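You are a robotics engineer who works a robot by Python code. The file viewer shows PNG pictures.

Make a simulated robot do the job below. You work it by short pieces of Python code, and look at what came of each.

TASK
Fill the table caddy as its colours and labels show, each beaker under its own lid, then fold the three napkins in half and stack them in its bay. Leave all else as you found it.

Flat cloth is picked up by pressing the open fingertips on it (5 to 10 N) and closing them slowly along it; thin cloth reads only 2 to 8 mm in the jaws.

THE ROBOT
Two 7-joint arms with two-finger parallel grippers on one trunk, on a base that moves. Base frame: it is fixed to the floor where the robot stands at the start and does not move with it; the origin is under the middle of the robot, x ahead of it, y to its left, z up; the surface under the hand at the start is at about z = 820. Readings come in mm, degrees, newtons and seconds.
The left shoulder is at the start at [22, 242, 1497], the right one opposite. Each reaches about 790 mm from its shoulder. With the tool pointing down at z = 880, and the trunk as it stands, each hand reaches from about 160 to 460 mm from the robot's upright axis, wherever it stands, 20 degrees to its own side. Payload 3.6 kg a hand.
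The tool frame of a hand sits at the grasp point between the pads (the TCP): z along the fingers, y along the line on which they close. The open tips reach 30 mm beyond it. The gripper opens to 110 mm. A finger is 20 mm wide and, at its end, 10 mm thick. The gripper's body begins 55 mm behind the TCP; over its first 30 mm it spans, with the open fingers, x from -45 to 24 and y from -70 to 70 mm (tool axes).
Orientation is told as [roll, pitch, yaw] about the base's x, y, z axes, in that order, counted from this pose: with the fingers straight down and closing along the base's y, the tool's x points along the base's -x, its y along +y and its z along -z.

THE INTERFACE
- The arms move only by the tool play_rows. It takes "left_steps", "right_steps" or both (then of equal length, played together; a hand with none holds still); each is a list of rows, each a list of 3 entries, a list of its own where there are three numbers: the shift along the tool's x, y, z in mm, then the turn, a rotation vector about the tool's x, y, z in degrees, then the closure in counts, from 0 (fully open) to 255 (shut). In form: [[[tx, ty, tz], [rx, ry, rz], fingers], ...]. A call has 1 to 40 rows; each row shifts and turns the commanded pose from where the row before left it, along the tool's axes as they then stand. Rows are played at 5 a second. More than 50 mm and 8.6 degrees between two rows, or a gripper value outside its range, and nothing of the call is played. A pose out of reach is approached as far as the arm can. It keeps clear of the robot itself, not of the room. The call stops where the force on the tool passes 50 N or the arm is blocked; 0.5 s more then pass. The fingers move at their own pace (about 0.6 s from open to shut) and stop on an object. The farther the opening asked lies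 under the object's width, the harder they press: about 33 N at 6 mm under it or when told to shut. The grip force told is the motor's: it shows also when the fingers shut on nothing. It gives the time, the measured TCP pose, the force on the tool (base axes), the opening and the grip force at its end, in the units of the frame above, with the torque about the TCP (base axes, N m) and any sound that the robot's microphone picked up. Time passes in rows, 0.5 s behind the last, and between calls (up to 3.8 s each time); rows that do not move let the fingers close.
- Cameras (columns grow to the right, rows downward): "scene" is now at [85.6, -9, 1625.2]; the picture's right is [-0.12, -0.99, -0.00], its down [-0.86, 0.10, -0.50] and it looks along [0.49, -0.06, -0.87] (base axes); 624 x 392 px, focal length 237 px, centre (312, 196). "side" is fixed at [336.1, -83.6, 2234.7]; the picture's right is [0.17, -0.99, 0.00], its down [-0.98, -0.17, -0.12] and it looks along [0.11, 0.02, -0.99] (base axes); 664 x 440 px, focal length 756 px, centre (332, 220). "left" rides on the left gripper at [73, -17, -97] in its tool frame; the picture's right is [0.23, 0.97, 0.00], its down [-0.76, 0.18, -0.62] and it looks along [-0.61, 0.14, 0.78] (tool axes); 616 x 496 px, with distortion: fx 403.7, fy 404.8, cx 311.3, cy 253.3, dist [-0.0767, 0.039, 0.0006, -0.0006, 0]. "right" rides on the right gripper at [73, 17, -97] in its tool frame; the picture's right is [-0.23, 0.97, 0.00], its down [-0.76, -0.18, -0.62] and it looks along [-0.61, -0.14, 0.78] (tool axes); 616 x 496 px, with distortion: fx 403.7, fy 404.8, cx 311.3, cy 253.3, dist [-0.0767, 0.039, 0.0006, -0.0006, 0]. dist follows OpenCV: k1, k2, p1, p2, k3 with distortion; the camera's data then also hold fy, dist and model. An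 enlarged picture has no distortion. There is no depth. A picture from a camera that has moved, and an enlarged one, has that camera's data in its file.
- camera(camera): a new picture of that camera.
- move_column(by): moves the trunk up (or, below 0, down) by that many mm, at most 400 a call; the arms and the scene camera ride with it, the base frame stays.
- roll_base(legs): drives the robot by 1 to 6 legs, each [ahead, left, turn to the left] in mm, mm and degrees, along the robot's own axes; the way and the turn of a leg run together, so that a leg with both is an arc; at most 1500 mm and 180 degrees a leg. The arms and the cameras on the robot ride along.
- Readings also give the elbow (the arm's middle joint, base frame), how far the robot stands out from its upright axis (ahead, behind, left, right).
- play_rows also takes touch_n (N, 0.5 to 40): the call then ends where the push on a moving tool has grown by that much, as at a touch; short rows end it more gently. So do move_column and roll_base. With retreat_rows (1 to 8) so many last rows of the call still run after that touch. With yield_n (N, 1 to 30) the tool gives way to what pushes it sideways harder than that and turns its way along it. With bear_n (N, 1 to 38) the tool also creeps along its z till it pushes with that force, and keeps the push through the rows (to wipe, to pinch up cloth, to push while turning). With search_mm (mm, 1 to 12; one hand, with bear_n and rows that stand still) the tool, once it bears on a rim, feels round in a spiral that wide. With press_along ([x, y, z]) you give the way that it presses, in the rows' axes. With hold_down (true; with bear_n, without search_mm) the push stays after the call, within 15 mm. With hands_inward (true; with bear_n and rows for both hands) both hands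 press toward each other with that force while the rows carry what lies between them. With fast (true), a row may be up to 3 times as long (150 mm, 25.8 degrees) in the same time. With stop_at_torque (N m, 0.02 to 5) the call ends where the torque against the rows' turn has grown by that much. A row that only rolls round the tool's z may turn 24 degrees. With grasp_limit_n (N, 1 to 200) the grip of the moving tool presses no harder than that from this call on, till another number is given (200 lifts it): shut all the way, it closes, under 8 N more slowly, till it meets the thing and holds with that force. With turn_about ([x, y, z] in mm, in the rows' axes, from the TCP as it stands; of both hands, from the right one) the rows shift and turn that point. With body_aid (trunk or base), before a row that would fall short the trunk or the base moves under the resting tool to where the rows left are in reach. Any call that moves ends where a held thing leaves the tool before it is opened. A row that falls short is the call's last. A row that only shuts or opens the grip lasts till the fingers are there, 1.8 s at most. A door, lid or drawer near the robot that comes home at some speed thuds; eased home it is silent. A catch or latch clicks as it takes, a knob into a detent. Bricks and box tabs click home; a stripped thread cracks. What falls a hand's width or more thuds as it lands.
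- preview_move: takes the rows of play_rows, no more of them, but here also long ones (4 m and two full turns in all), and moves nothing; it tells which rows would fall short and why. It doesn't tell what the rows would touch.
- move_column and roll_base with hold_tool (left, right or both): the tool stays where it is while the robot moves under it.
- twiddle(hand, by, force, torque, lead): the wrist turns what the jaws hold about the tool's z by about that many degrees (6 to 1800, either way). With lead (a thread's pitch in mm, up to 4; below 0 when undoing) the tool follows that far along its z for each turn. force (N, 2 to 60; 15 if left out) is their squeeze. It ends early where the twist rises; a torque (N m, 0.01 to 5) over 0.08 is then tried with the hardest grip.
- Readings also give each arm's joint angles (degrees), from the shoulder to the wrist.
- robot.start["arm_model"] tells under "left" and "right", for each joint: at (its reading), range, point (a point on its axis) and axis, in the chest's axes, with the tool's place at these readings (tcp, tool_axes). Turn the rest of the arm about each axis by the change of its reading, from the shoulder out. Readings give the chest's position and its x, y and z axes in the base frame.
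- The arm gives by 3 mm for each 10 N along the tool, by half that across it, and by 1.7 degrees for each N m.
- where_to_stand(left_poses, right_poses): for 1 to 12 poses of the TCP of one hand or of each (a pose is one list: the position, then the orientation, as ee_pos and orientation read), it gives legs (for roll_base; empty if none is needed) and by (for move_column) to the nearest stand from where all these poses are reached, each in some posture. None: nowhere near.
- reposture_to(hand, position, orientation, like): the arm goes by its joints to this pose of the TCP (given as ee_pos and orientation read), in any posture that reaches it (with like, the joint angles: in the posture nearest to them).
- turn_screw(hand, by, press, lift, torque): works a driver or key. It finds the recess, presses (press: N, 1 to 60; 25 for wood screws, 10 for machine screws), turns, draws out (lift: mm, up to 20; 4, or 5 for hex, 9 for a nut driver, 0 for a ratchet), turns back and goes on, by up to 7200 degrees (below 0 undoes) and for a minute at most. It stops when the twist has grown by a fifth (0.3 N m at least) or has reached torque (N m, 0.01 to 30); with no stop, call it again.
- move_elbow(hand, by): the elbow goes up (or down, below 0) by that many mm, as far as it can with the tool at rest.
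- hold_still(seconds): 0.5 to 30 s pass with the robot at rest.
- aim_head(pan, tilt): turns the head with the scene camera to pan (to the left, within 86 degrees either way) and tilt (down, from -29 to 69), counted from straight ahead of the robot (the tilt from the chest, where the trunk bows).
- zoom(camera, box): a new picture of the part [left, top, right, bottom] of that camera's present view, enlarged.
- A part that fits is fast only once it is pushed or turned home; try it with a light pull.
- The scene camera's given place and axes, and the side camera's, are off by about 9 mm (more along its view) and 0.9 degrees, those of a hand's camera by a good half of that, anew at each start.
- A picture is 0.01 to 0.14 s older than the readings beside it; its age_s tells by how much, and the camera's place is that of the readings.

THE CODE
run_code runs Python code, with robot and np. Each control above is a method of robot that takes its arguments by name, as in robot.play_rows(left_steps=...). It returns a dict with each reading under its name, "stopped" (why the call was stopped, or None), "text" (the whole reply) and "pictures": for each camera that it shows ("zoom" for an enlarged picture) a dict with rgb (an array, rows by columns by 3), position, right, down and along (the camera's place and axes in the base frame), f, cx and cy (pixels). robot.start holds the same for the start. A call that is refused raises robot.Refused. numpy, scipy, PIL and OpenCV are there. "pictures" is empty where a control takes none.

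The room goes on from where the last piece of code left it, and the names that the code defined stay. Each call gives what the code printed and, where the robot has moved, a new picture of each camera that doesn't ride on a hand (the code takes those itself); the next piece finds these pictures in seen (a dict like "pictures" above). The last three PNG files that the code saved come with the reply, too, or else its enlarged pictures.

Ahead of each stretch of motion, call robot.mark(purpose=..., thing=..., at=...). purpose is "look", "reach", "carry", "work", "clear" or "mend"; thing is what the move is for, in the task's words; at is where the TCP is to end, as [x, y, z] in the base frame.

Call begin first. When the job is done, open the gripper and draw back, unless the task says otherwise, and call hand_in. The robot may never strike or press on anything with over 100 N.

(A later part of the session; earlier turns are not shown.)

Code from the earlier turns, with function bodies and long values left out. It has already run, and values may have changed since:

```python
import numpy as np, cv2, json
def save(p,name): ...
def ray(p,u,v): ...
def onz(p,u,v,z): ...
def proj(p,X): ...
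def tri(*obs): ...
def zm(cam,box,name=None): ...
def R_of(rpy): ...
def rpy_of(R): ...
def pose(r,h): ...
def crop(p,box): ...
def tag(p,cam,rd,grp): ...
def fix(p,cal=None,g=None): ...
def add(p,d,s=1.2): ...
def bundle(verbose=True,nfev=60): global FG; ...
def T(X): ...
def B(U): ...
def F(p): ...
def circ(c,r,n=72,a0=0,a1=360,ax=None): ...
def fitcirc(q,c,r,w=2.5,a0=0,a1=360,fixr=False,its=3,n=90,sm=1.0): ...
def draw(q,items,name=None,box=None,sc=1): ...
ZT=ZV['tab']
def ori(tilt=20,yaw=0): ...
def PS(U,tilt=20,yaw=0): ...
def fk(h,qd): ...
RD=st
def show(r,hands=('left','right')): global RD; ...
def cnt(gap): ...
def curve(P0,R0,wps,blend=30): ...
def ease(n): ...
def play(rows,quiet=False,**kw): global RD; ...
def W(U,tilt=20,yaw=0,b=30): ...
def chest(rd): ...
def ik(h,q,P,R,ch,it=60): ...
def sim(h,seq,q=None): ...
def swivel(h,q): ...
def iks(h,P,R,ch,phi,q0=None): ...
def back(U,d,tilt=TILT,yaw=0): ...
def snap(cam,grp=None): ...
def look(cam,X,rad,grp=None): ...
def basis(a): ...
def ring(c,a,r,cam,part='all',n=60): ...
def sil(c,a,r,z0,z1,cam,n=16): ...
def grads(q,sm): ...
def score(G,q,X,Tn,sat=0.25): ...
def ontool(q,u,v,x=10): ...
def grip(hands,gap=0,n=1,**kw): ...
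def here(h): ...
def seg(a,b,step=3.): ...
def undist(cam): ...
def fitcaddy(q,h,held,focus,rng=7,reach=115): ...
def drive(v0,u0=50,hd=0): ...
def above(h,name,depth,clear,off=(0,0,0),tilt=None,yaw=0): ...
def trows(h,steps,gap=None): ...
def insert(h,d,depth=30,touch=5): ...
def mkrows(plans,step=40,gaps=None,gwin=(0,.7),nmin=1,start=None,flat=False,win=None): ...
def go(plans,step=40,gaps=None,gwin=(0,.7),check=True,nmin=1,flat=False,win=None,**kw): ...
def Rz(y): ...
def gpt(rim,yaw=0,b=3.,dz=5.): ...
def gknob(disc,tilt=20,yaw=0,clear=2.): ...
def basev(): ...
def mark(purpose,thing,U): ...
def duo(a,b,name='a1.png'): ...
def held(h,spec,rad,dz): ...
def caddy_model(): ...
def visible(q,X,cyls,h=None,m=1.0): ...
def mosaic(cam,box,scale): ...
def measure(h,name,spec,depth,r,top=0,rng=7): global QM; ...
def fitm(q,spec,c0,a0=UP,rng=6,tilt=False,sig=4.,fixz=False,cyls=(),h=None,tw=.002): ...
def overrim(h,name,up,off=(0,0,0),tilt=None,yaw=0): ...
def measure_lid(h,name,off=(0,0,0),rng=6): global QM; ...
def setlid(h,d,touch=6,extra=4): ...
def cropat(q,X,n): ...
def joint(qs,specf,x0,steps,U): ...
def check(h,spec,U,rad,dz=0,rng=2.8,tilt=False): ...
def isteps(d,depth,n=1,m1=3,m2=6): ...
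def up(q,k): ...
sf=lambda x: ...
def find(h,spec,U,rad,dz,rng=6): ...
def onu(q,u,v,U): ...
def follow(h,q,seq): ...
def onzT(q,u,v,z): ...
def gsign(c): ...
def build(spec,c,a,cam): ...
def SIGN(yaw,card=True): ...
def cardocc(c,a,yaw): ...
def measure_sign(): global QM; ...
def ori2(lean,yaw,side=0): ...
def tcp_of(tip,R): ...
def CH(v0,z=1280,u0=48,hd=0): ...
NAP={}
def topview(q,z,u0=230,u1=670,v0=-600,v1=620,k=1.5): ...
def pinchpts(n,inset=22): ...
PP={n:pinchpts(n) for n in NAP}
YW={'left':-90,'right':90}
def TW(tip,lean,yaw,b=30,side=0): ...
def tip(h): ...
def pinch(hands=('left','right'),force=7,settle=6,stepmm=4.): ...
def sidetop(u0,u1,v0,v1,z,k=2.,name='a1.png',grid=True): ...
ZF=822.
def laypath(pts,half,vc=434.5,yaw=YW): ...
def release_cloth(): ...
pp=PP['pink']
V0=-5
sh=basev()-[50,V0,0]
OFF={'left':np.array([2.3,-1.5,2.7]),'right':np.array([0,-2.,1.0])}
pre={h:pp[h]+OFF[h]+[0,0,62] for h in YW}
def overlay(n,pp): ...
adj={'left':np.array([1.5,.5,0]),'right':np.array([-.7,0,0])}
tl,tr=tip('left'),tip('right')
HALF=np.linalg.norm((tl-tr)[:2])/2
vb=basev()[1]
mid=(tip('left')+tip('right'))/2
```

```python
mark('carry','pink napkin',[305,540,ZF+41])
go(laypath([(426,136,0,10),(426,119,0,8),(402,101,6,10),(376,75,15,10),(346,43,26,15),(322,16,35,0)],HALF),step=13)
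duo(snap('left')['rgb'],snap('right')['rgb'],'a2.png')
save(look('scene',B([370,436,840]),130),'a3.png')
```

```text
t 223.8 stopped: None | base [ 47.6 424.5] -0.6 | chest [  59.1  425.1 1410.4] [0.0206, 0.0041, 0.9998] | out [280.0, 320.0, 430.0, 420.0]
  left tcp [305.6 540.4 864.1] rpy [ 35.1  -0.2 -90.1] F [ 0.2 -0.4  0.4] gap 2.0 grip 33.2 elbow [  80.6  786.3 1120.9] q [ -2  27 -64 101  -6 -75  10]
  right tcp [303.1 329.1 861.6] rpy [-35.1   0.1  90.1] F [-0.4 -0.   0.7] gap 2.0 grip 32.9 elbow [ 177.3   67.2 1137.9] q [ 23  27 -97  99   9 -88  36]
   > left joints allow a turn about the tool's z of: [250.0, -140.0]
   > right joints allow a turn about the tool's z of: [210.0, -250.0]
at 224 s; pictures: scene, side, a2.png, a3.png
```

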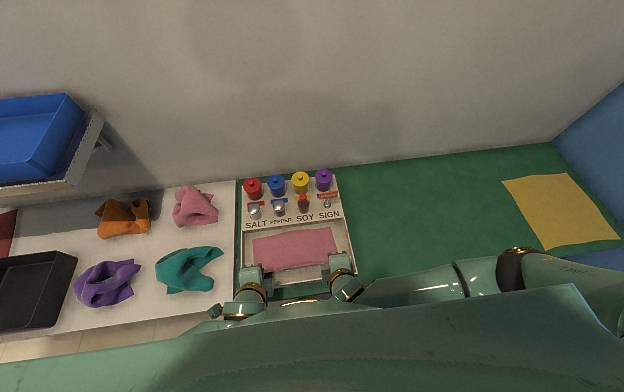

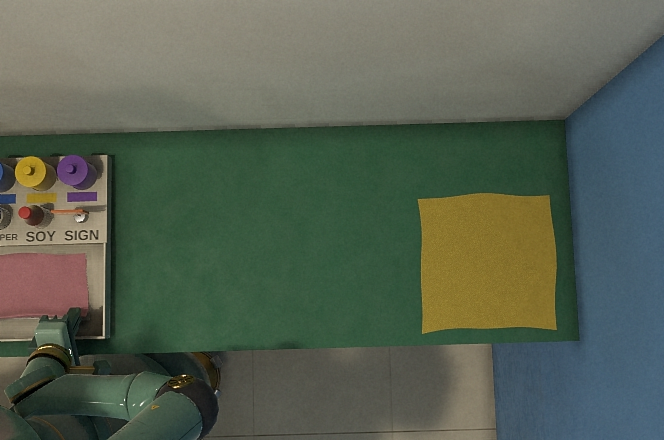

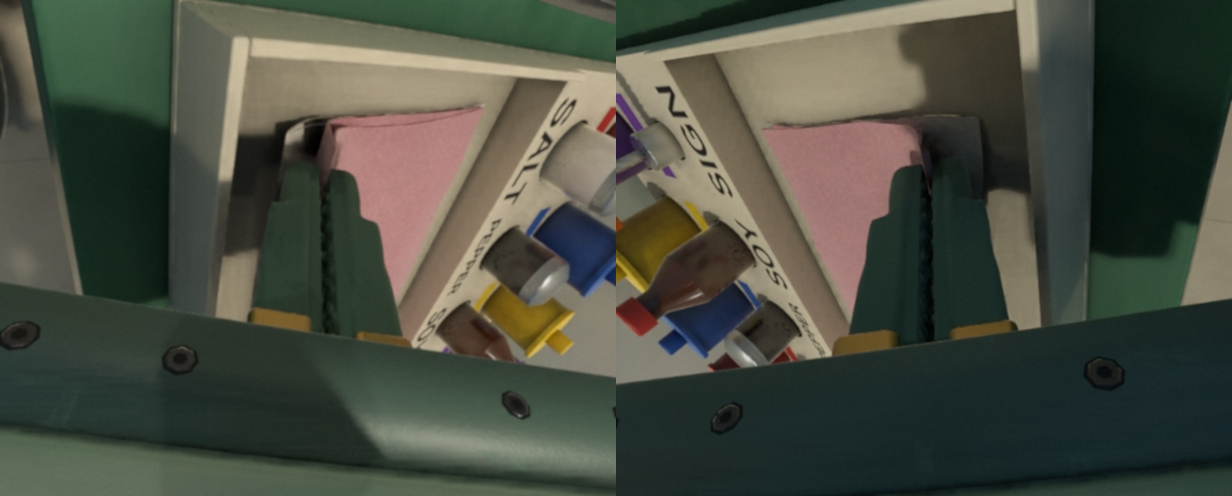

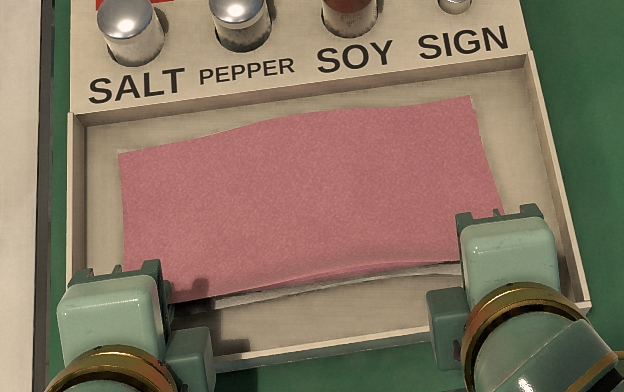

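```python
mark('clear','pink napkin',here('left')+[-20,0,60])
release_cloth()
duo(snap('left')['rgb'],snap('right')['rgb'],'a2.png')
save(look('scene',B([370,436,840]),130),'a3.png')
pp=PP['yellow']; sl0=pp['left']+OFF['right']+[0,4,0]
for v0 in(0,20):
    qq=RD['right_joint angles']; o=[]
    P0=tip('right')-[0,basev()[1]-v0,0]; seq=[(P0+(sl0+[0,0,62]-P0)*a,35*(1-a)) for a in np.linspace(0,1,8)]+[(sl0+[0,0,z],0) for z in(30,0)]+[(sl0+[0,y,0],0) for y in(70,140,210,280)]
    for i,(U,ln) in enumerate(seq):
        R=ori2(ln,90); qq,e,el=ik('right',qq,tcp_of(U,R),R,CH(v0,1410))
        if i in(7,9,13): o.append(f'{np.round(qq).astype(int)} e{e:.0f} {el.round()}')
    print(v0,*o)
```

```text
every row is in reach
t 226.0 stopped: None | base [ 47.6 424.5] -0.6 | chest [  59.1  425.  1410.2] [0.0207, 0.004, 0.9998] | out [270.0, 320.0, 440.0, 440.0]
  left tcp [285.6 540.3 924.4] rpy [ 35.1  -0.2 -90.2] F [0.2 0.2 0. ] gap 13.9 grip 0.1 elbow [  55.9  800.5 1128. ] q [ -7  30 -61 117  -2 -87   7]
  right tcp [283.3 328.5 922. ] rpy [-35.    0.1  90. ] F [-0.8 -0.1  0.5] gap 13.9 grip 0.2 elbow [ 164.    46.5 1141.9] q [  20   31  -93  114   14 -101   35]
   > left joints allow a turn about the tool's z of: [260.0, -150.0]
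   > right joints allow a turn about the tool's z of: [220.0, -260.0]
0 [ 48  56 -91  95  77 -66 -24] e0 [ 221. -485. 1273.] [ 43  49 -92  81  74 -57 -30] e0 [ 229. -458. 1239.] [ 44  12 -93  71  69 -77   2] e0 [ 288. -279. 1178.]
20 [ 49  58 -92  94  78 -64 -27] e0 [ 217. -472. 1280.] [ 44  51 -93  80  75 -55 -34] e0 [ 226. -444. 1245.] [ 45  15 -95  74  69 -75   1] e0 [ 288. -277. 1183.]
at 226 s; pictures: scene, side, a2.png, a3.png
```

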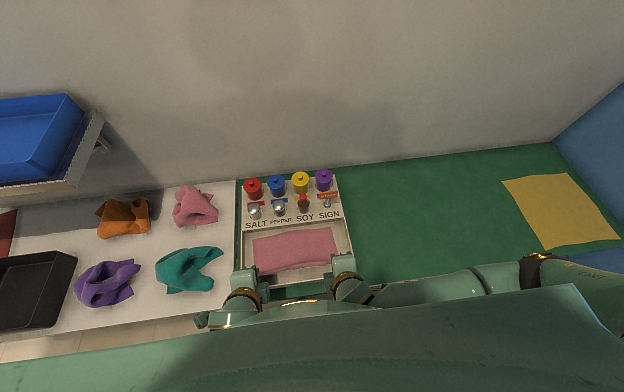

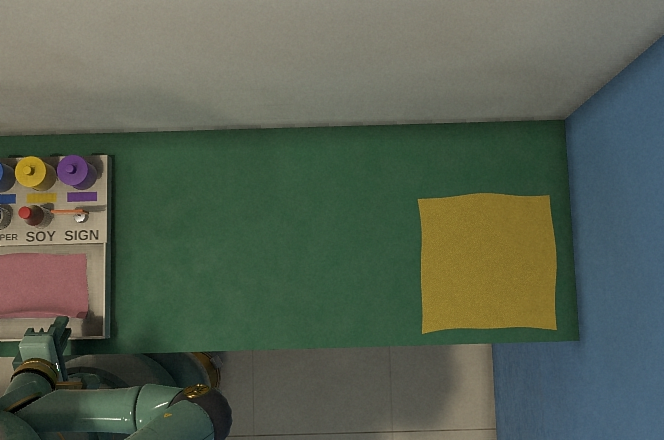

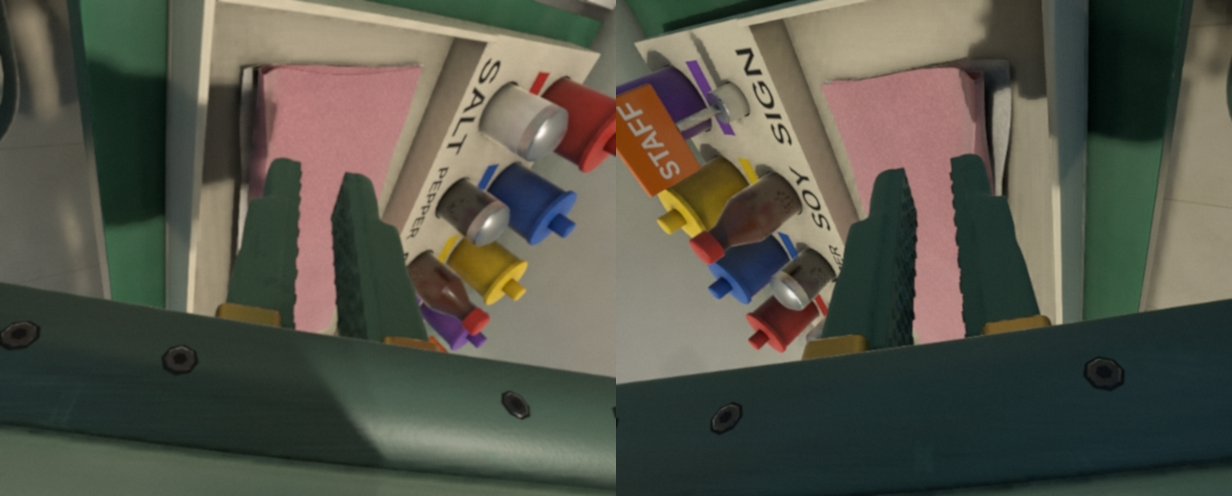

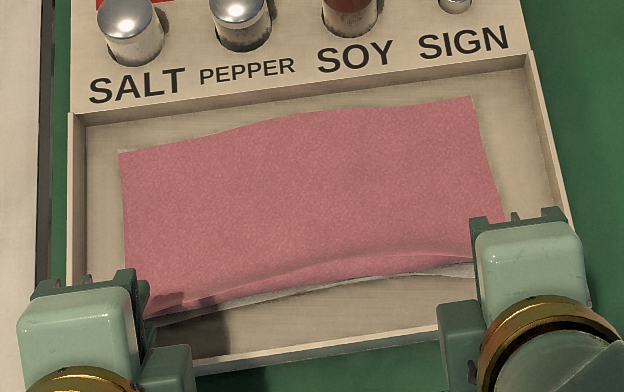

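```python
save(look('scene',B([320,400,830]),55),'a1.png')
sidetop(260,470,270,490,ZF+5,4,'a2.png')
zl=fix(look('left',B([320,555,830]),28)); zr=fix(look('right',B([318,318,828]),28))
duo(zl['rgb'],zr['rgb'],'a3.png')
```

```text
at 226 s; pictures: a1.png, a2.png, a3.png
```

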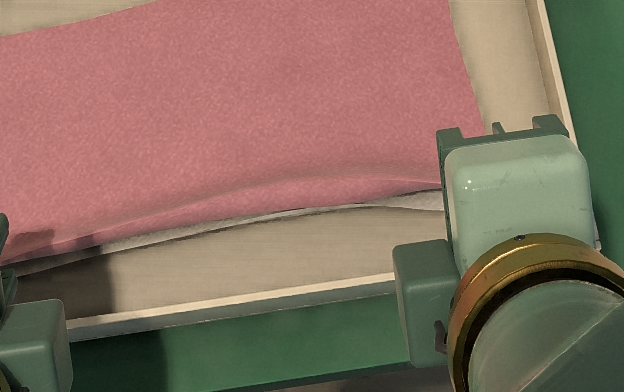

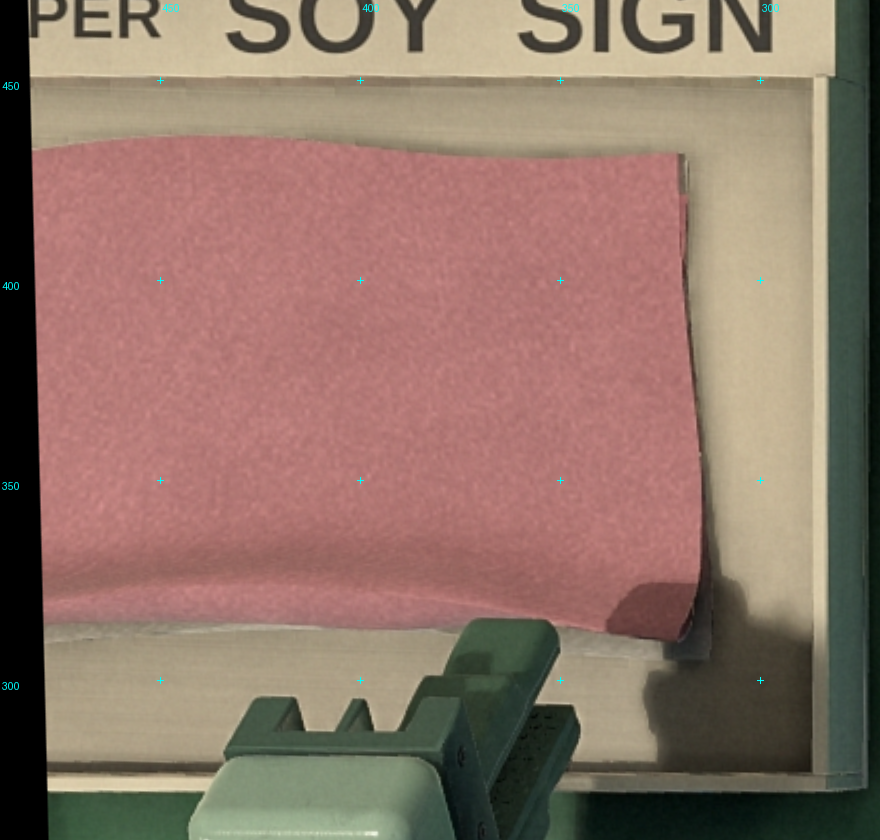

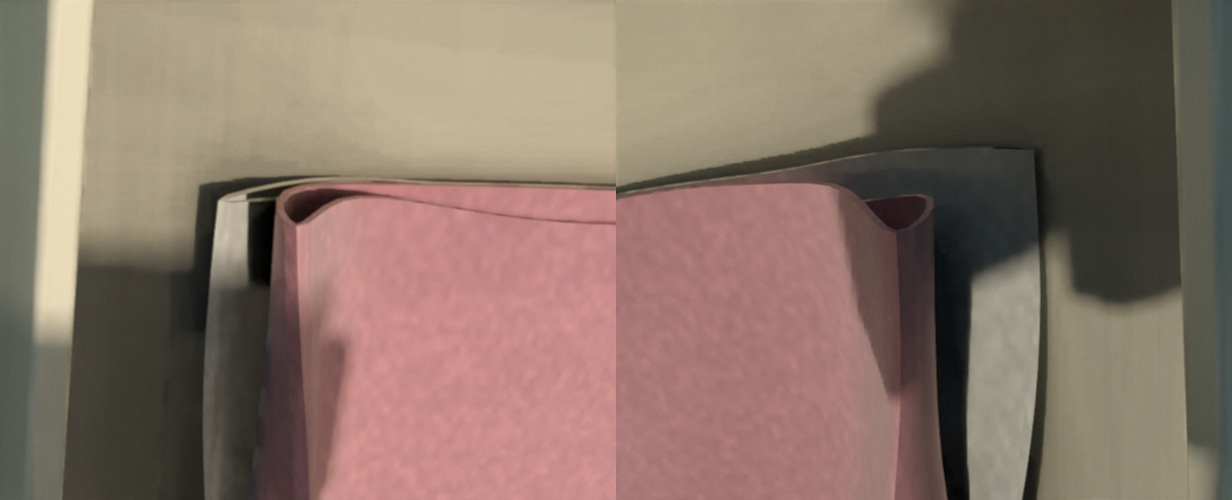

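```python
def onv(q,u,v,V):
    o,d=ray(q,u,v); o=T(o); d=T(d); return o+d*(V-o[1])/d[1]
wl=T(onz(zl,217,200,ZF+3)); wr=T(onz(zr,1034-616,150,ZF+1)); print('white fold ends',wl,wr)
for uv in[(298,223),(277,203),(300,186),(365,197),(450,208)]: print('left',uv,onv(zl,*uv,wl[1]))
for uv in[(281,231),(316,203),(305,195),(250,202),(215,183),(100,183)]: print('right',uv,onv(zr,*uv,wr[1]+1.5))
zs_=fix(look('scene',B([320,400,830]),55)); zd=fix(look('side',B([320,400,830]),55))
duo(zs_['rgb'],zd['rgb'][:392])
```

```text
white fold ends [309.9 558.9 825. ] [305.  308.7 823. ]
left (298, 223) [316.8 558.9 831.4]
left (277, 203) [317.7 558.9 825. ]
left (300, 186) [324.6 558.9 818.3]
left (365, 197) [332.3 558.9 821. ]
left (450, 208) [343.5 558.9 823.4]
right (281, 231) [311.3 310.2 842.8]
right (316, 203) [311.7 310.2 834.5]
right (305, 195) [314.6 310.2 831.7]
right (250, 202) [320.9 310.2 833.3]
right (215, 183) [330.  310.2 826.1]
right (100, 183) [348.6 310.2 824. ]
at 226 s; pictures: a1.png
```

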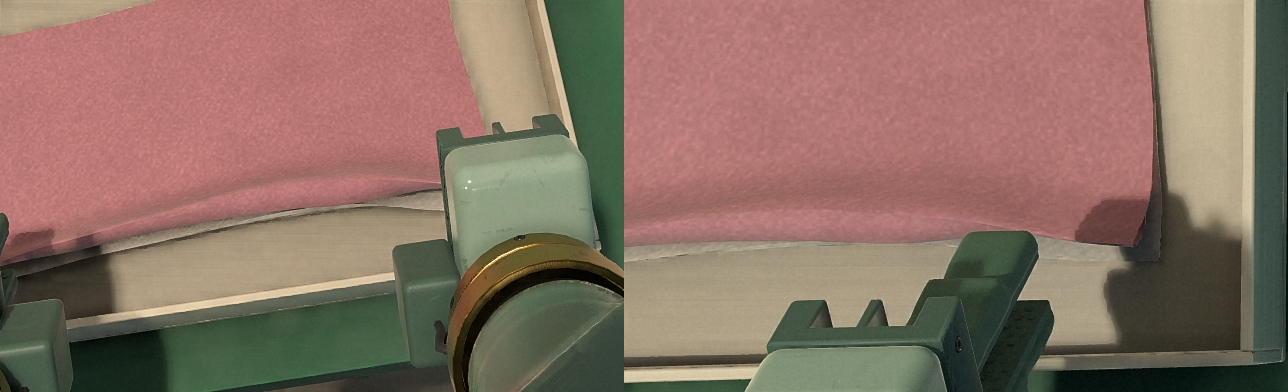

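```python
mark('mend','pink napkin',[303,520,853])
go(laypath([(335,52,33,20),(348,29,30,0)],85),step=22,gaps={'left':0,'right':0},gwin=(0,.5))
go(laypath([(331,13,30,5),(319,4,30,0)],85),step=5,flat=True,touch_n=5)
print(tip('left'),tip('right'))
duo(snap('left')['rgb'],snap('right')['rgb'],'a2.png')
save(look('scene',B([350,436,840]),110),'a3.png')
```

```text
t 227.5 stopped: None | base [ 47.6 424.5] -0.6 | chest [  58.8  425.1 1410.7] [0.0204, 0.0039, 0.9998] | out [310.0, 320.0, 410.0, 400.0]
  left tcp [334.8 519.7 877.7] rpy [ 30.1   0.3 -89.9] F [-0.  -0.1  0.2] gap 0.0 grip 26.0 elbow [  98.8  762.  1113. ] q [  1  22 -60 101   6 -82   2]
  right tcp [331.7 350.1 875.7] rpy [-30.3   0.1  89.9] F [-0.7 -0.5  0.4] gap 0.0 grip 25.5 elbow [ 200.    81.7 1141. ] q [ 27  24 -93  98  20 -89  30]
   > left joints allow a turn about the tool's z of: [250.0, -110.0]
   > right joints allow a turn about the tool's z of: [200.0, -250.0]
t 229.6 stopped: stopped in row 8 (right hand): the force on the tool changed by as much as was asked; the commanded pose now lies on the row's line, as far along as the tool got | base [ 47.6 424.5] -0.6 | chest [  58.8  425.2 1410.6] [0.0205, 0.004, 0.9998] | out [290.0, 320.0, 410.0, 400.0]
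  left tcp [311.9 519.5 858.1] rpy [ 30.1  -0.2 -89.9] F [-0.1  0.   0.3] gap 0.0 grip 25.3 elbow [  86.9  762.2 1111.8] q [ -1  23 -62  99   2 -78   4]
  right tcp [310.1 349.7 857.7] rpy [-29.7   0.   89.9] F [-1.  -0.1  2.5] gap 0.0 grip 25.6 elbow [ 187.2   84.4 1135. ] q [ 24  23 -94  96  16 -87  31]
   > left joints allow a turn about the tool's z of: [250.0, -120.0]
   > right joints allow a turn about the tool's z of: [200.0, -250.0]
   > stopped in row 8 (right hand): the force on the tool changed by as much as was asked; the commanded pose now lies on the row's line, as far along as the tool got
[327.  519.4 832.1] [324.9 349.7 831.6]
at 230 s; pictures: scene, side, a2.png, a3.png
```

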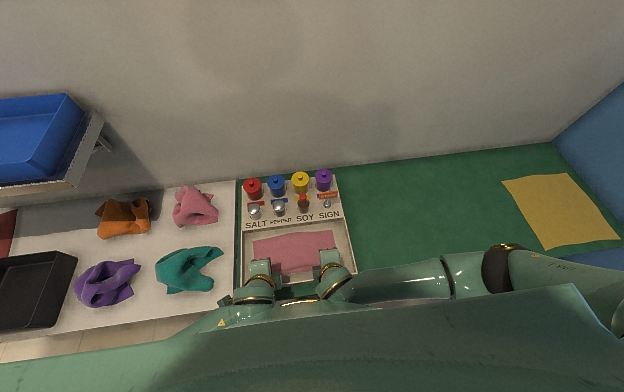

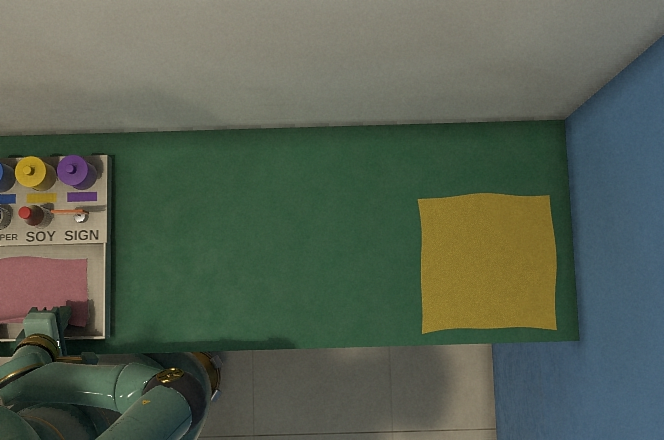

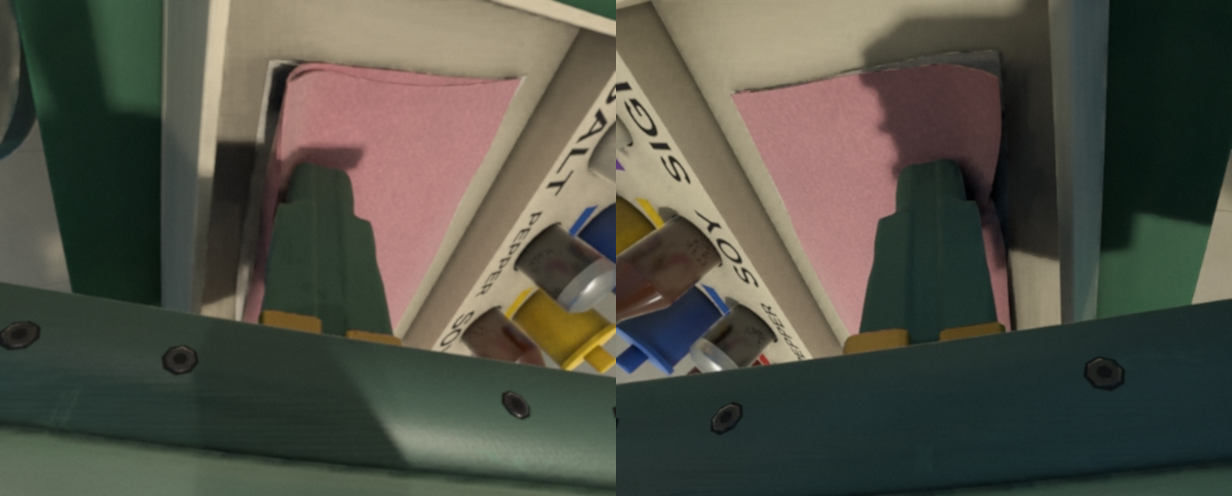

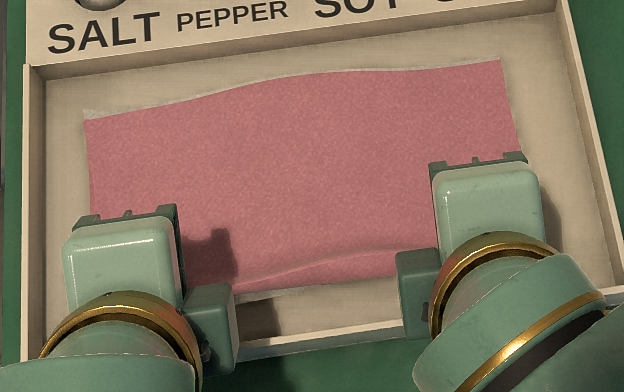

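```python
mark('clear','pink napkin',here('left')+[0,0,55])
go({h:[TW(tip(h)+[0,0,55],30,YW[h])] for h in YW},step=20)
sidetop(260,470,270,490,ZF+5,4,'a1.png')
duo(snap('left')['rgb'],snap('right')['rgb'],'a2.png')
save(look('scene',B([350,436,840]),110),'a3.png')
```

```text
t 230.7 stopped: None | base [ 47.6 424.5] -0.6 | chest [  58.9  425.1 1410.7] [0.0205, 0.004, 0.9998] | out [290.0, 320.0, 410.0, 410.0]
  left tcp [312.3 519.6 913.4] rpy [ 30.    0.2 -90.1] F [0.1 0.3 0. ] gap 0.0 grip 25.8 elbow [  74.9  769.  1115. ] q [ -4  24 -58 111   7 -89   1]
  right tcp [311.2 349.3 912. ] rpy [-30.1   0.   90.4] F [-0.7 -0.6  0.5] gap 0.0 grip 25.6 elbow [ 183.9   67.8 1140.1] q [ 24  26 -90 108  22 -98  30]
   > left joints allow a turn about the tool's z of: [250.0, -110.0]
   > right joints allow a turn about the tool's z of: [200.0, -250.0]
at 231 s; pictures: scene, side, a1.png, a2.png, a3.png
```

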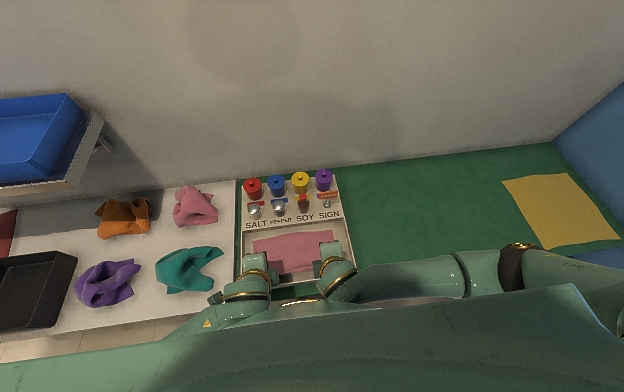

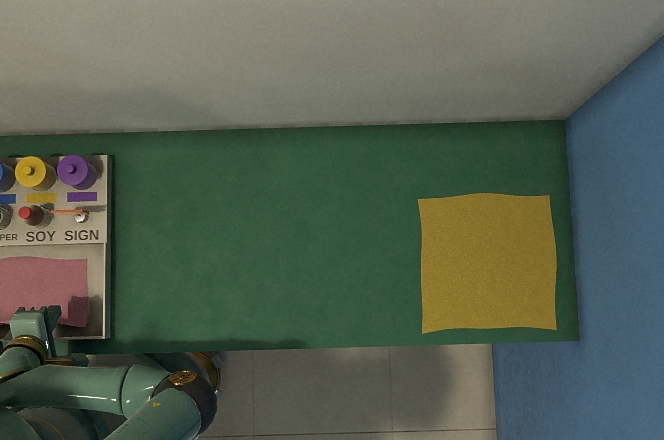

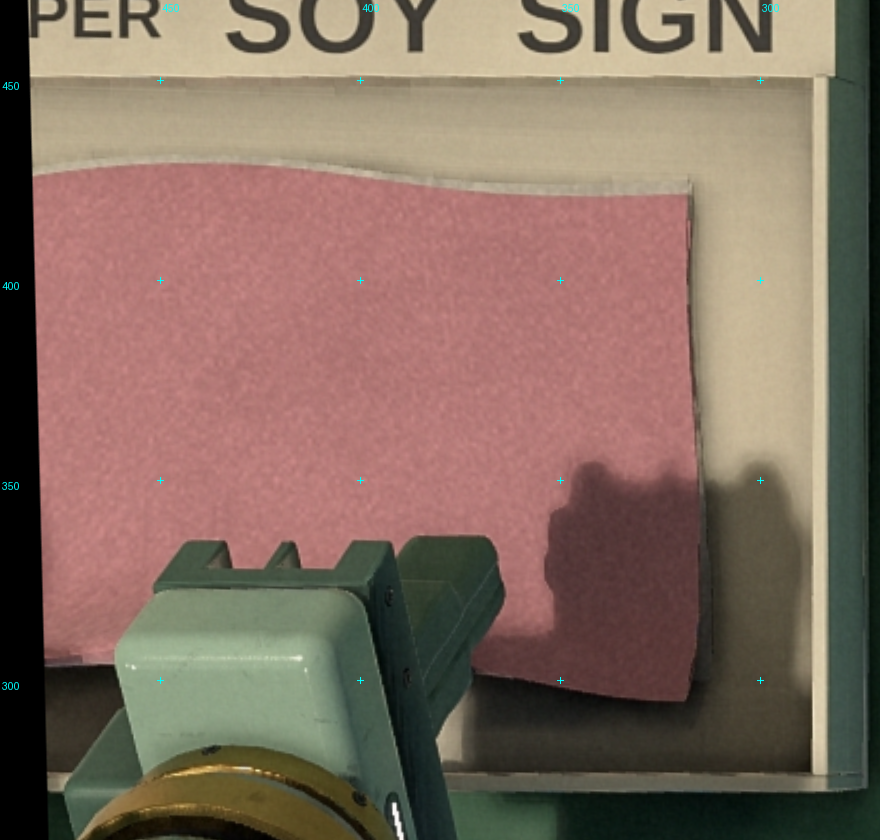

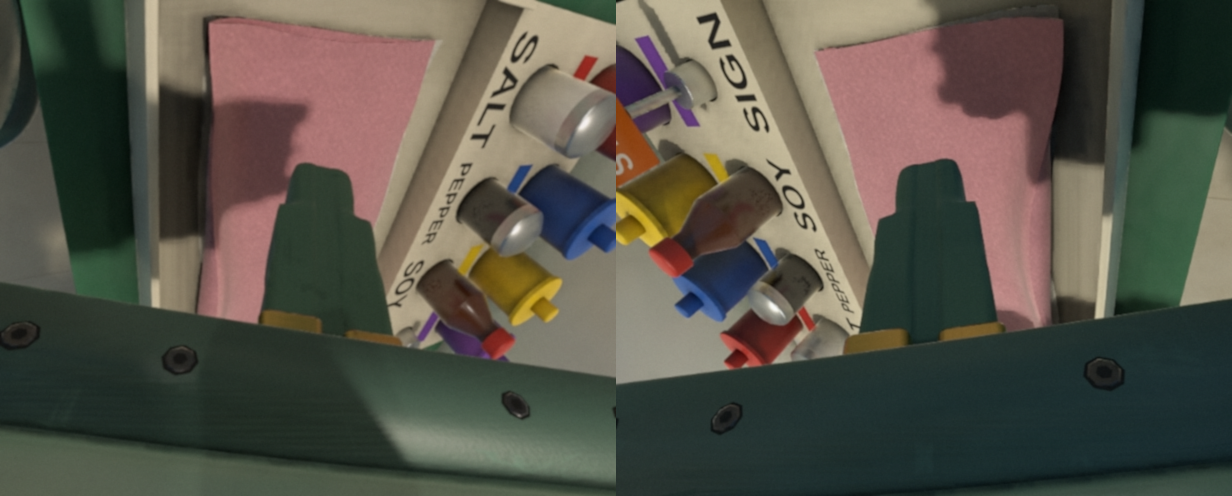

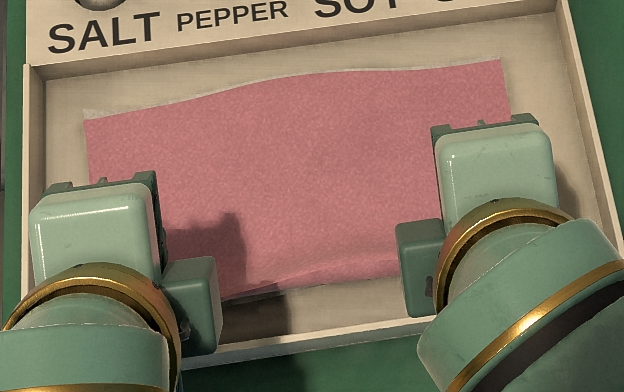

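```python
pp=PP['yellow']; V0=15; sh=basev()-[50,V0,0]
sl0=pp['left']+OFF['right']+[0,4,0]
mark('reach','yellow napkin',sl0+[0,0,92])
go({'left':[TW(np.array([395,165,884])+sh,0,-90)],'right':[TW(sl0+[0,0,62]+sh,0,90)]},step=44,gaps={'left':46,'right':46})
save(look('scene',B([350,436,840]),110),'a3.png')
drive(V0)
q=fix(snap('right')); FL,FR,NR,NL=NAP['yellow']; o=OFF['right']*[1,1,0]
draw(q,[B(NAP['yellow']+o),circ(B(sl0),10,20)[0],B(seg(NL+o,FL+o,10)[0])],'a1.png')
```

```text
t 233.1 stopped: None | base [ 47.6 424.5] -0.6 | chest [  59.1  425.  1410.8] [0.0206, 0.0039, 0.9998] | out [400.0, 320.0, 400.0, 560.0]
  left tcp [392.6 574.4 913.7] rpy [ -0.3  -0.3 -89.9] F [-0.1 -0.1  0.1] gap 46.9 grip 0.0 elbow [ 165.6  753.  1121.2] q [  13   20  -40   96   60 -112  -13]
  right tcp [390.1  80.3 909.7] rpy [-0.1 -0.1 90. ] F [-0.3 -0.   0.3] gap 46.9 grip 0.1 elbow [ 205.4  -64.2 1270.1] q [ 44  57 -87  94  77 -67 -28]
   > left joints allow a turn about the tool's z of: [170.0, -110.0]
   > right joints allow a turn about the tool's z of: [200.0, -140.0]
t 236.6 stopped: None | base [55.4 15.8] -0.2 | chest [  61.2   13.6 1410.7] [0.0209, 0.0033, 0.9998] | out [400.0, 320.0, 400.0, 560.0]
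  left tcp [393.  167.2 913.6] rpy [ -0.3  -0.2 -89.3] F [0.  0.  0.2] gap 46.9 grip 0.0 elbow [ 164.2  344.7 1120.9] q [  13   20  -40   96   60 -112  -13]
  right tcp [ 395.9 -326.7  909.1] rpy [-0.1 -0.1 90.6] F [-0.6  0.   0.4] gap 46.9 grip 0.0 elbow [ 212.7 -473.5 1270. ] q [ 44  57 -87  94  77 -67 -27]
at 237 s; pictures: scene, side, a3.png, a1.png
```

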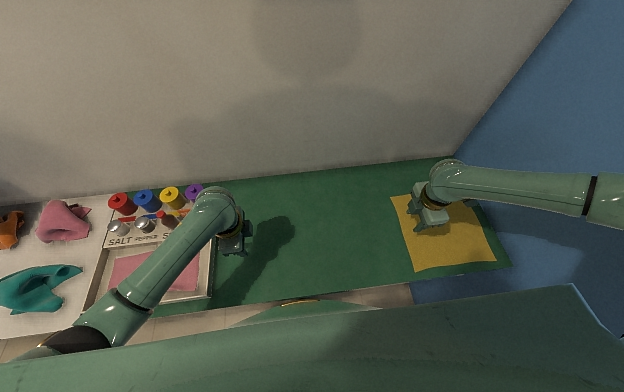

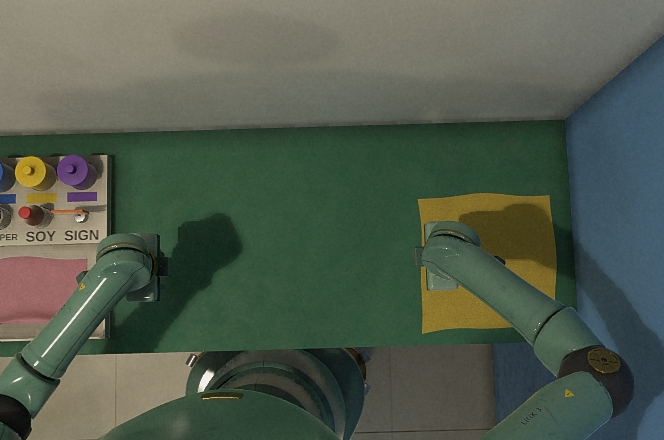

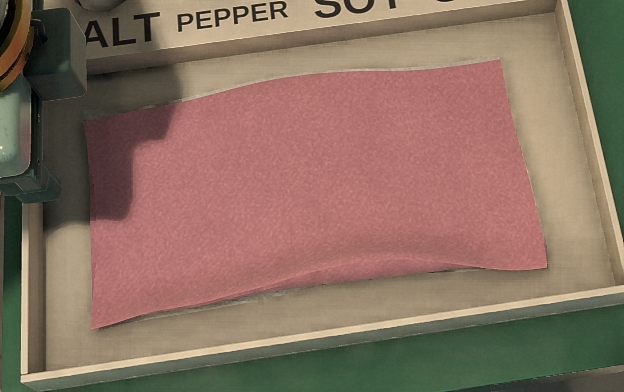

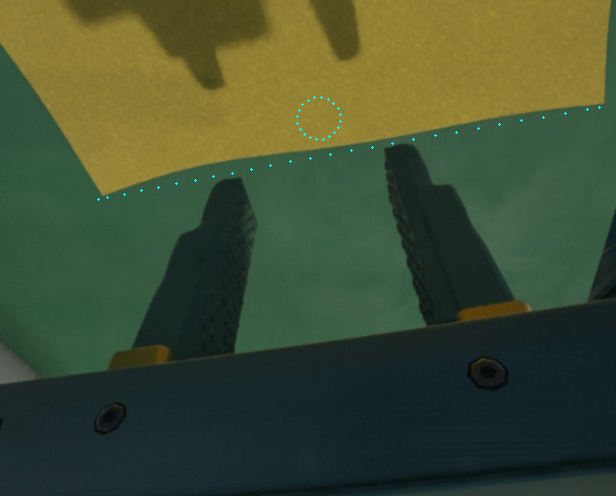

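```python
sl0=sl0+[-1.5,-1.5,0]
mark('reach','yellow napkin',sl0+[0,0,33])
go({'right':[TW(sl0+[0,0,3],0,90)]},step=22)
mark('carry','yellow napkin',sl0+[0,292,30])
w=np.array([.25,.6,.9]+[1]*11+[.85,.55,.25]); w=w/w.sum()*292
play({'right_steps':trows('right',[[0,0,0]]*4+[[0,x,0] for x in w])},bear_n=6)
sidetop(240,540,-330,10,ZT+1,2.5,'a1.png'); save(snap('right'),'a2.png')
```

```text
t 237.9 stopped: None | base [55.3 16. ] -0.2 | chest [  61.2   14.8 1410.7] [0.0206, 0.0042, 0.9998] | out [400.0, 320.0, 400.0, 530.0]
  right tcp [ 391.7 -328.9  852.4] rpy [ 0.  -0.1 90.1] F [-0.4  0.2  0.5] gap 46.9 grip 0.1 elbow [ 216.4 -450.9 1239. ] q [ 40  51 -87  81  74 -59 -33]
   > right joints allow a turn about the tool's z of: [210.0, -140.0]
t 242.6 stopped: None | base [55.3 16. ] -0.2 | chest [  60.3   13.8 1410.7] [0.0203, 0.0034, 0.9998] | out [400.0, 320.0, 400.0, 350.0]
  right tcp [391.1 -38.1 847.8] rpy [ 0.   0.3 90.3] F [-2.3 -5.   6. ] gap 46.2 grip 0.5 elbow [ 274.4 -266.6 1169.3] q [ 40  12 -88  71  66 -80   0]
   > right joints allow a turn about the tool's z of: [200.0, -180.0]
at 243 s; pictures: scene, side, a1.png, a2.png
```

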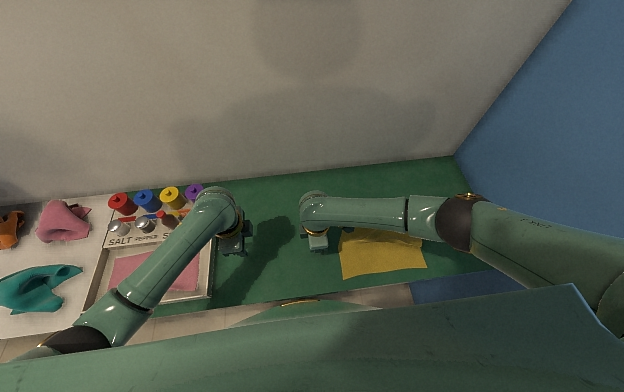

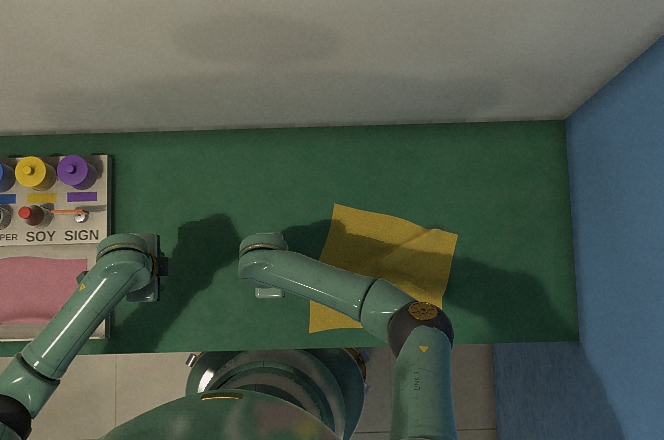

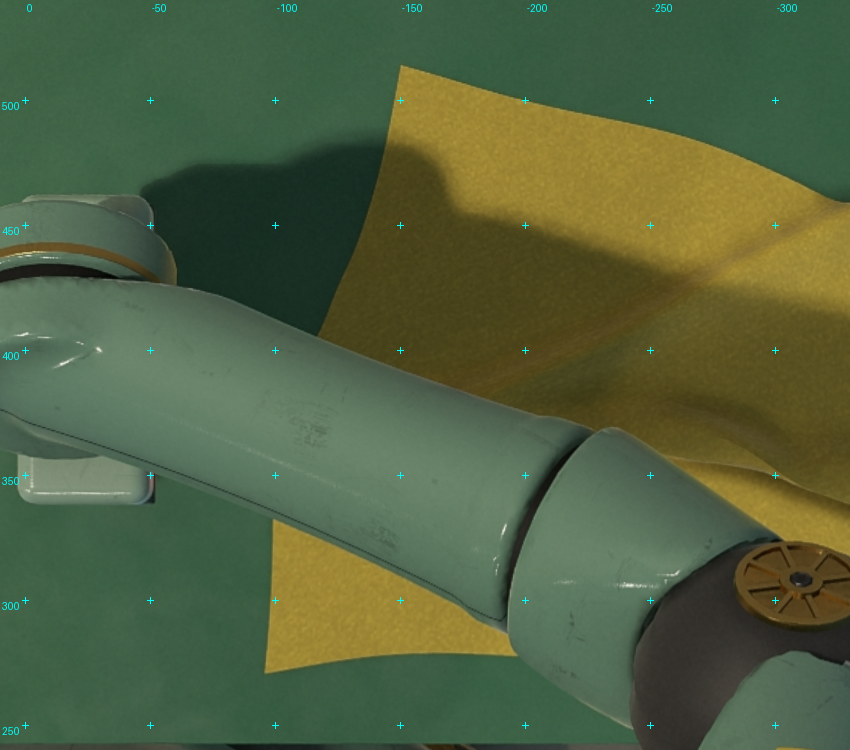

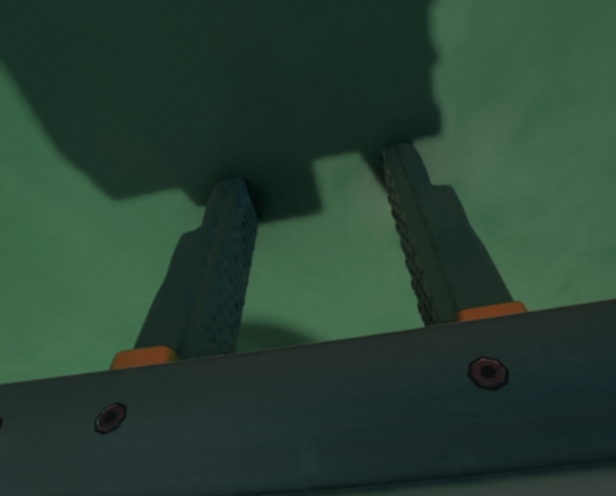

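```python
p_before=sidetop(230,560,-440,-50,ZT+1,2.2,'a1.png')
save(look('scene',B([380,-240,820]),170),'a2.png')
```

```text
at 243 s; pictures: a1.png, a2.png
```

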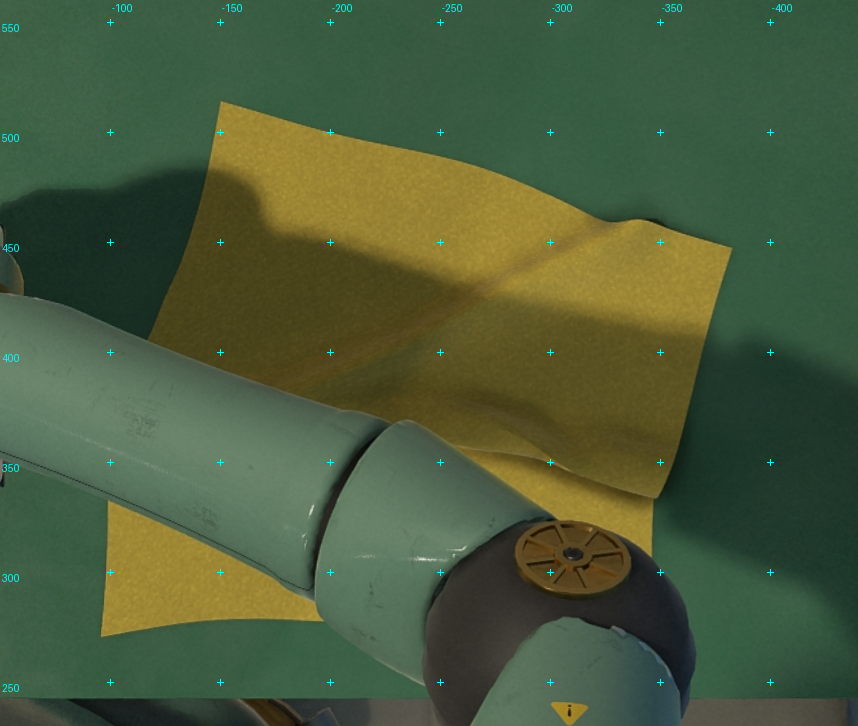

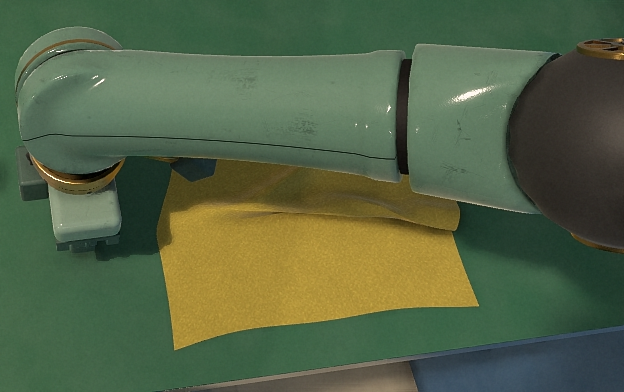

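```python
for v0 in(-60,-80):
    print('v0',v0)
    for phi in(25,40):
        q0,e,el=iks('right',tcp_of([420,-352,880],ori2(0,80)),ori2(0,80),CH(v0,1410,55),phi,[30,30,-40,90,60,-100,0]); o=[f'{np.round(q0).astype(int)} {el.round()}']; qq=q0
        for U,y in[([420,-352,818],80),([460,-340,818],87),([502,-325,818],95),([502,-325,870],95),([400,-325,870],90),([400,-325,818],90),([400,-325,890],90),([400,-325,960],90),([400,-250,985],90),([400,v0-106,985],90)]:
            R=ori2(0,y); qq,e,el=ik('right',qq,tcp_of(U,R),R,CH(v0,1410,55))
            if U[0]==502 and U[2]==818 or U[2] in(960,) or U[1]==v0-106: o.append(f'| {np.round(qq).astype(int)} e{e:.0f} {el.round()}')
        print(phi,*o)
    qq=RD['left_joint angles']
    for U in[[395,50,884],[395,-50,884],[395,-135,884],[395,-135,820]]:
        R=ori2(0,-95); qq,e,el=ik('left',qq,tcp_of(U,R),R,CH(v0,1410,55))
    print('left',np.round(qq).astype(int),round(e,1),el)
```

```text
v0 -60
25 [   5   18  -10   92   56 -113  -33] [ 134. -394. 1114.] | [ 25  13 -21  56  47 -89 -59] e0 [ 233. -362. 1139.] | [   4   15   -7  111   71 -142  -22] e0 [ 125. -379. 1108.] | [   9   -3  -23  109   68 -157    2] e0 [ 152. -275. 1104.]
40 [   9   28  -22   92   63 -107  -26] [ 146. -439. 1134.] | [ 27  17 -31  56  53 -87 -55] e0 [ 239. -379. 1147.] | [   8   30  -21  111   78 -130  -15] e0 [ 142. -449. 1139.] | [  19   13  -39  109   81 -147   14] e0 [ 197. -354. 1121.]
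left [ 29 -15 -59  45  41 -86 -16] 0.0 [ 232.3   75.9 1153.3]
v0 -80
25 [   6   18  -13   93   56 -114  -29] [ 137. -410. 1113.] | [ 26  12 -24  56  47 -89 -56] e0 [ 235. -375. 1139.] | [   4   15  -11  111   71 -142  -18] e0 [ 128. -395. 1108.] | [   9   -2  -24  109   70 -157    3] e0 [ 154. -300. 1104.]
40 [  10   28  -25   93   62 -107  -22] [ 152. -455. 1134.] | [ 28  16 -34  56  54 -87 -52] e0 [ 243. -393. 1147.] | [  10   29  -25  111   78 -130  -11] e0 [ 150. -464. 1138.] | [  19   14  -40  109   82 -146   15] e0 [ 199. -378. 1123.]
left [ 27 -11 -58  52  42 -89 -15] 0.0 [ 226.8   77.1 1142.6]
at 243 s; pictures: none, as the robot has not moved
```

```python
V0=-75; sh=basev()-[50,V0,0]
mark('mend','yellow napkin',[420,-352,912])
t0=tip('right')
go({'left':[TW(np.array([395,-133,884])+sh,0,-97)],'right':[TW(t0+[0,-4,62],0,90,28),TW(np.array([420,-352,884])+sh,0,80)]},step=40,gaps={'right':0},gwin=(.3,.9),win={'left':(.25,1)})
qq,e,el=iks('right',*pose(RD,'right'),chest(RD),37); by=el[2]-RD['right_elbow'][2]; print(by,el)
show(robot.move_elbow(hand='right',by=float(by)),['right'])
drive(V0)
sidetop(230,560,-440,-50,ZT+1,2.2,'a1.png'); duo(snap('left')['rgb'],snap('right')['rgb'],'a2.png')
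save(look('scene',B([380,-240,820]),150),'a3.png')
```

```text
t 244.9 stopped: None | base [55.3 16. ] -0.2 | chest [  61.1   14.9 1411.1] [0.0206, 0.0041, 0.9998] | out [440.0, 320.0, 300.0, 520.0]
  left tcp [400.7 -40.8 914. ] rpy [ -0.1  -0.2 -97.1] F [ 0.2 -0.   0. ] gap 46.9 grip 0.1 elbow [ 225.1  186.9 1140.8] q [  26   -8  -55   67   50 -107   -9]
  right tcp [ 425.1 -261.   912. ] rpy [ 0.  -0.2 79.8] F [-0.5  0.  -0.3] gap 0.0 grip 23.0 elbow [ 235.9 -435.5 1237.1] q [ 42  47 -79  91  77 -77 -10]
   > left joints allow a turn about the tool's z of: [170.0, 0.0]
   > right joints allow a turn about the tool's z of: [180.0, -160.0]
-105.15980173124399 [ 151.  -350.3 1131.9]
t 246.4 stopped: None | base [55.3 16. ] -0.2 | chest [  61.1   15.1 1410.8] [0.0206, 0.0043, 0.9998] | out [440.0, 320.0, 300.0, 450.0]
  right tcp [ 424.8 -260.6  911.6] rpy [ 0.2 -0.4 79.7] F [-0.3  0.1  0.4] gap 0.0 grip 22.4 elbow [ 153.3 -357.  1135. ] q [  11   27  -25   90   63 -107  -23]
t 248.4 stopped: None | base [ 50.6 -72.3] -0.6 | chest [  56.   -72.5 1410.9] [0.0204, 0.0058, 0.9998] | out [440.0, 310.0, 300.0, 440.0]
  left tcp [ 396.1 -128.9  913.5] rpy [  0.   -0.3 -97. ] F [0.1 0.2 0.2] gap 46.9 grip 0.1 elbow [ 234.9  106.9 1147.1] q [  30   -6  -61   67   55 -105   -6]
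  right tcp [ 419.2 -348.3  911.8] rpy [ 0.1 -0.1 79.7] F [-0.6  0.3  0.5] gap 0.0 grip 23.1 elbow [ 148.9 -446.8 1136.1] q [  11   27  -25   90   63 -107  -23]
at 248 s; pictures: scene, side, a1.png, a2.png, a3.png
```

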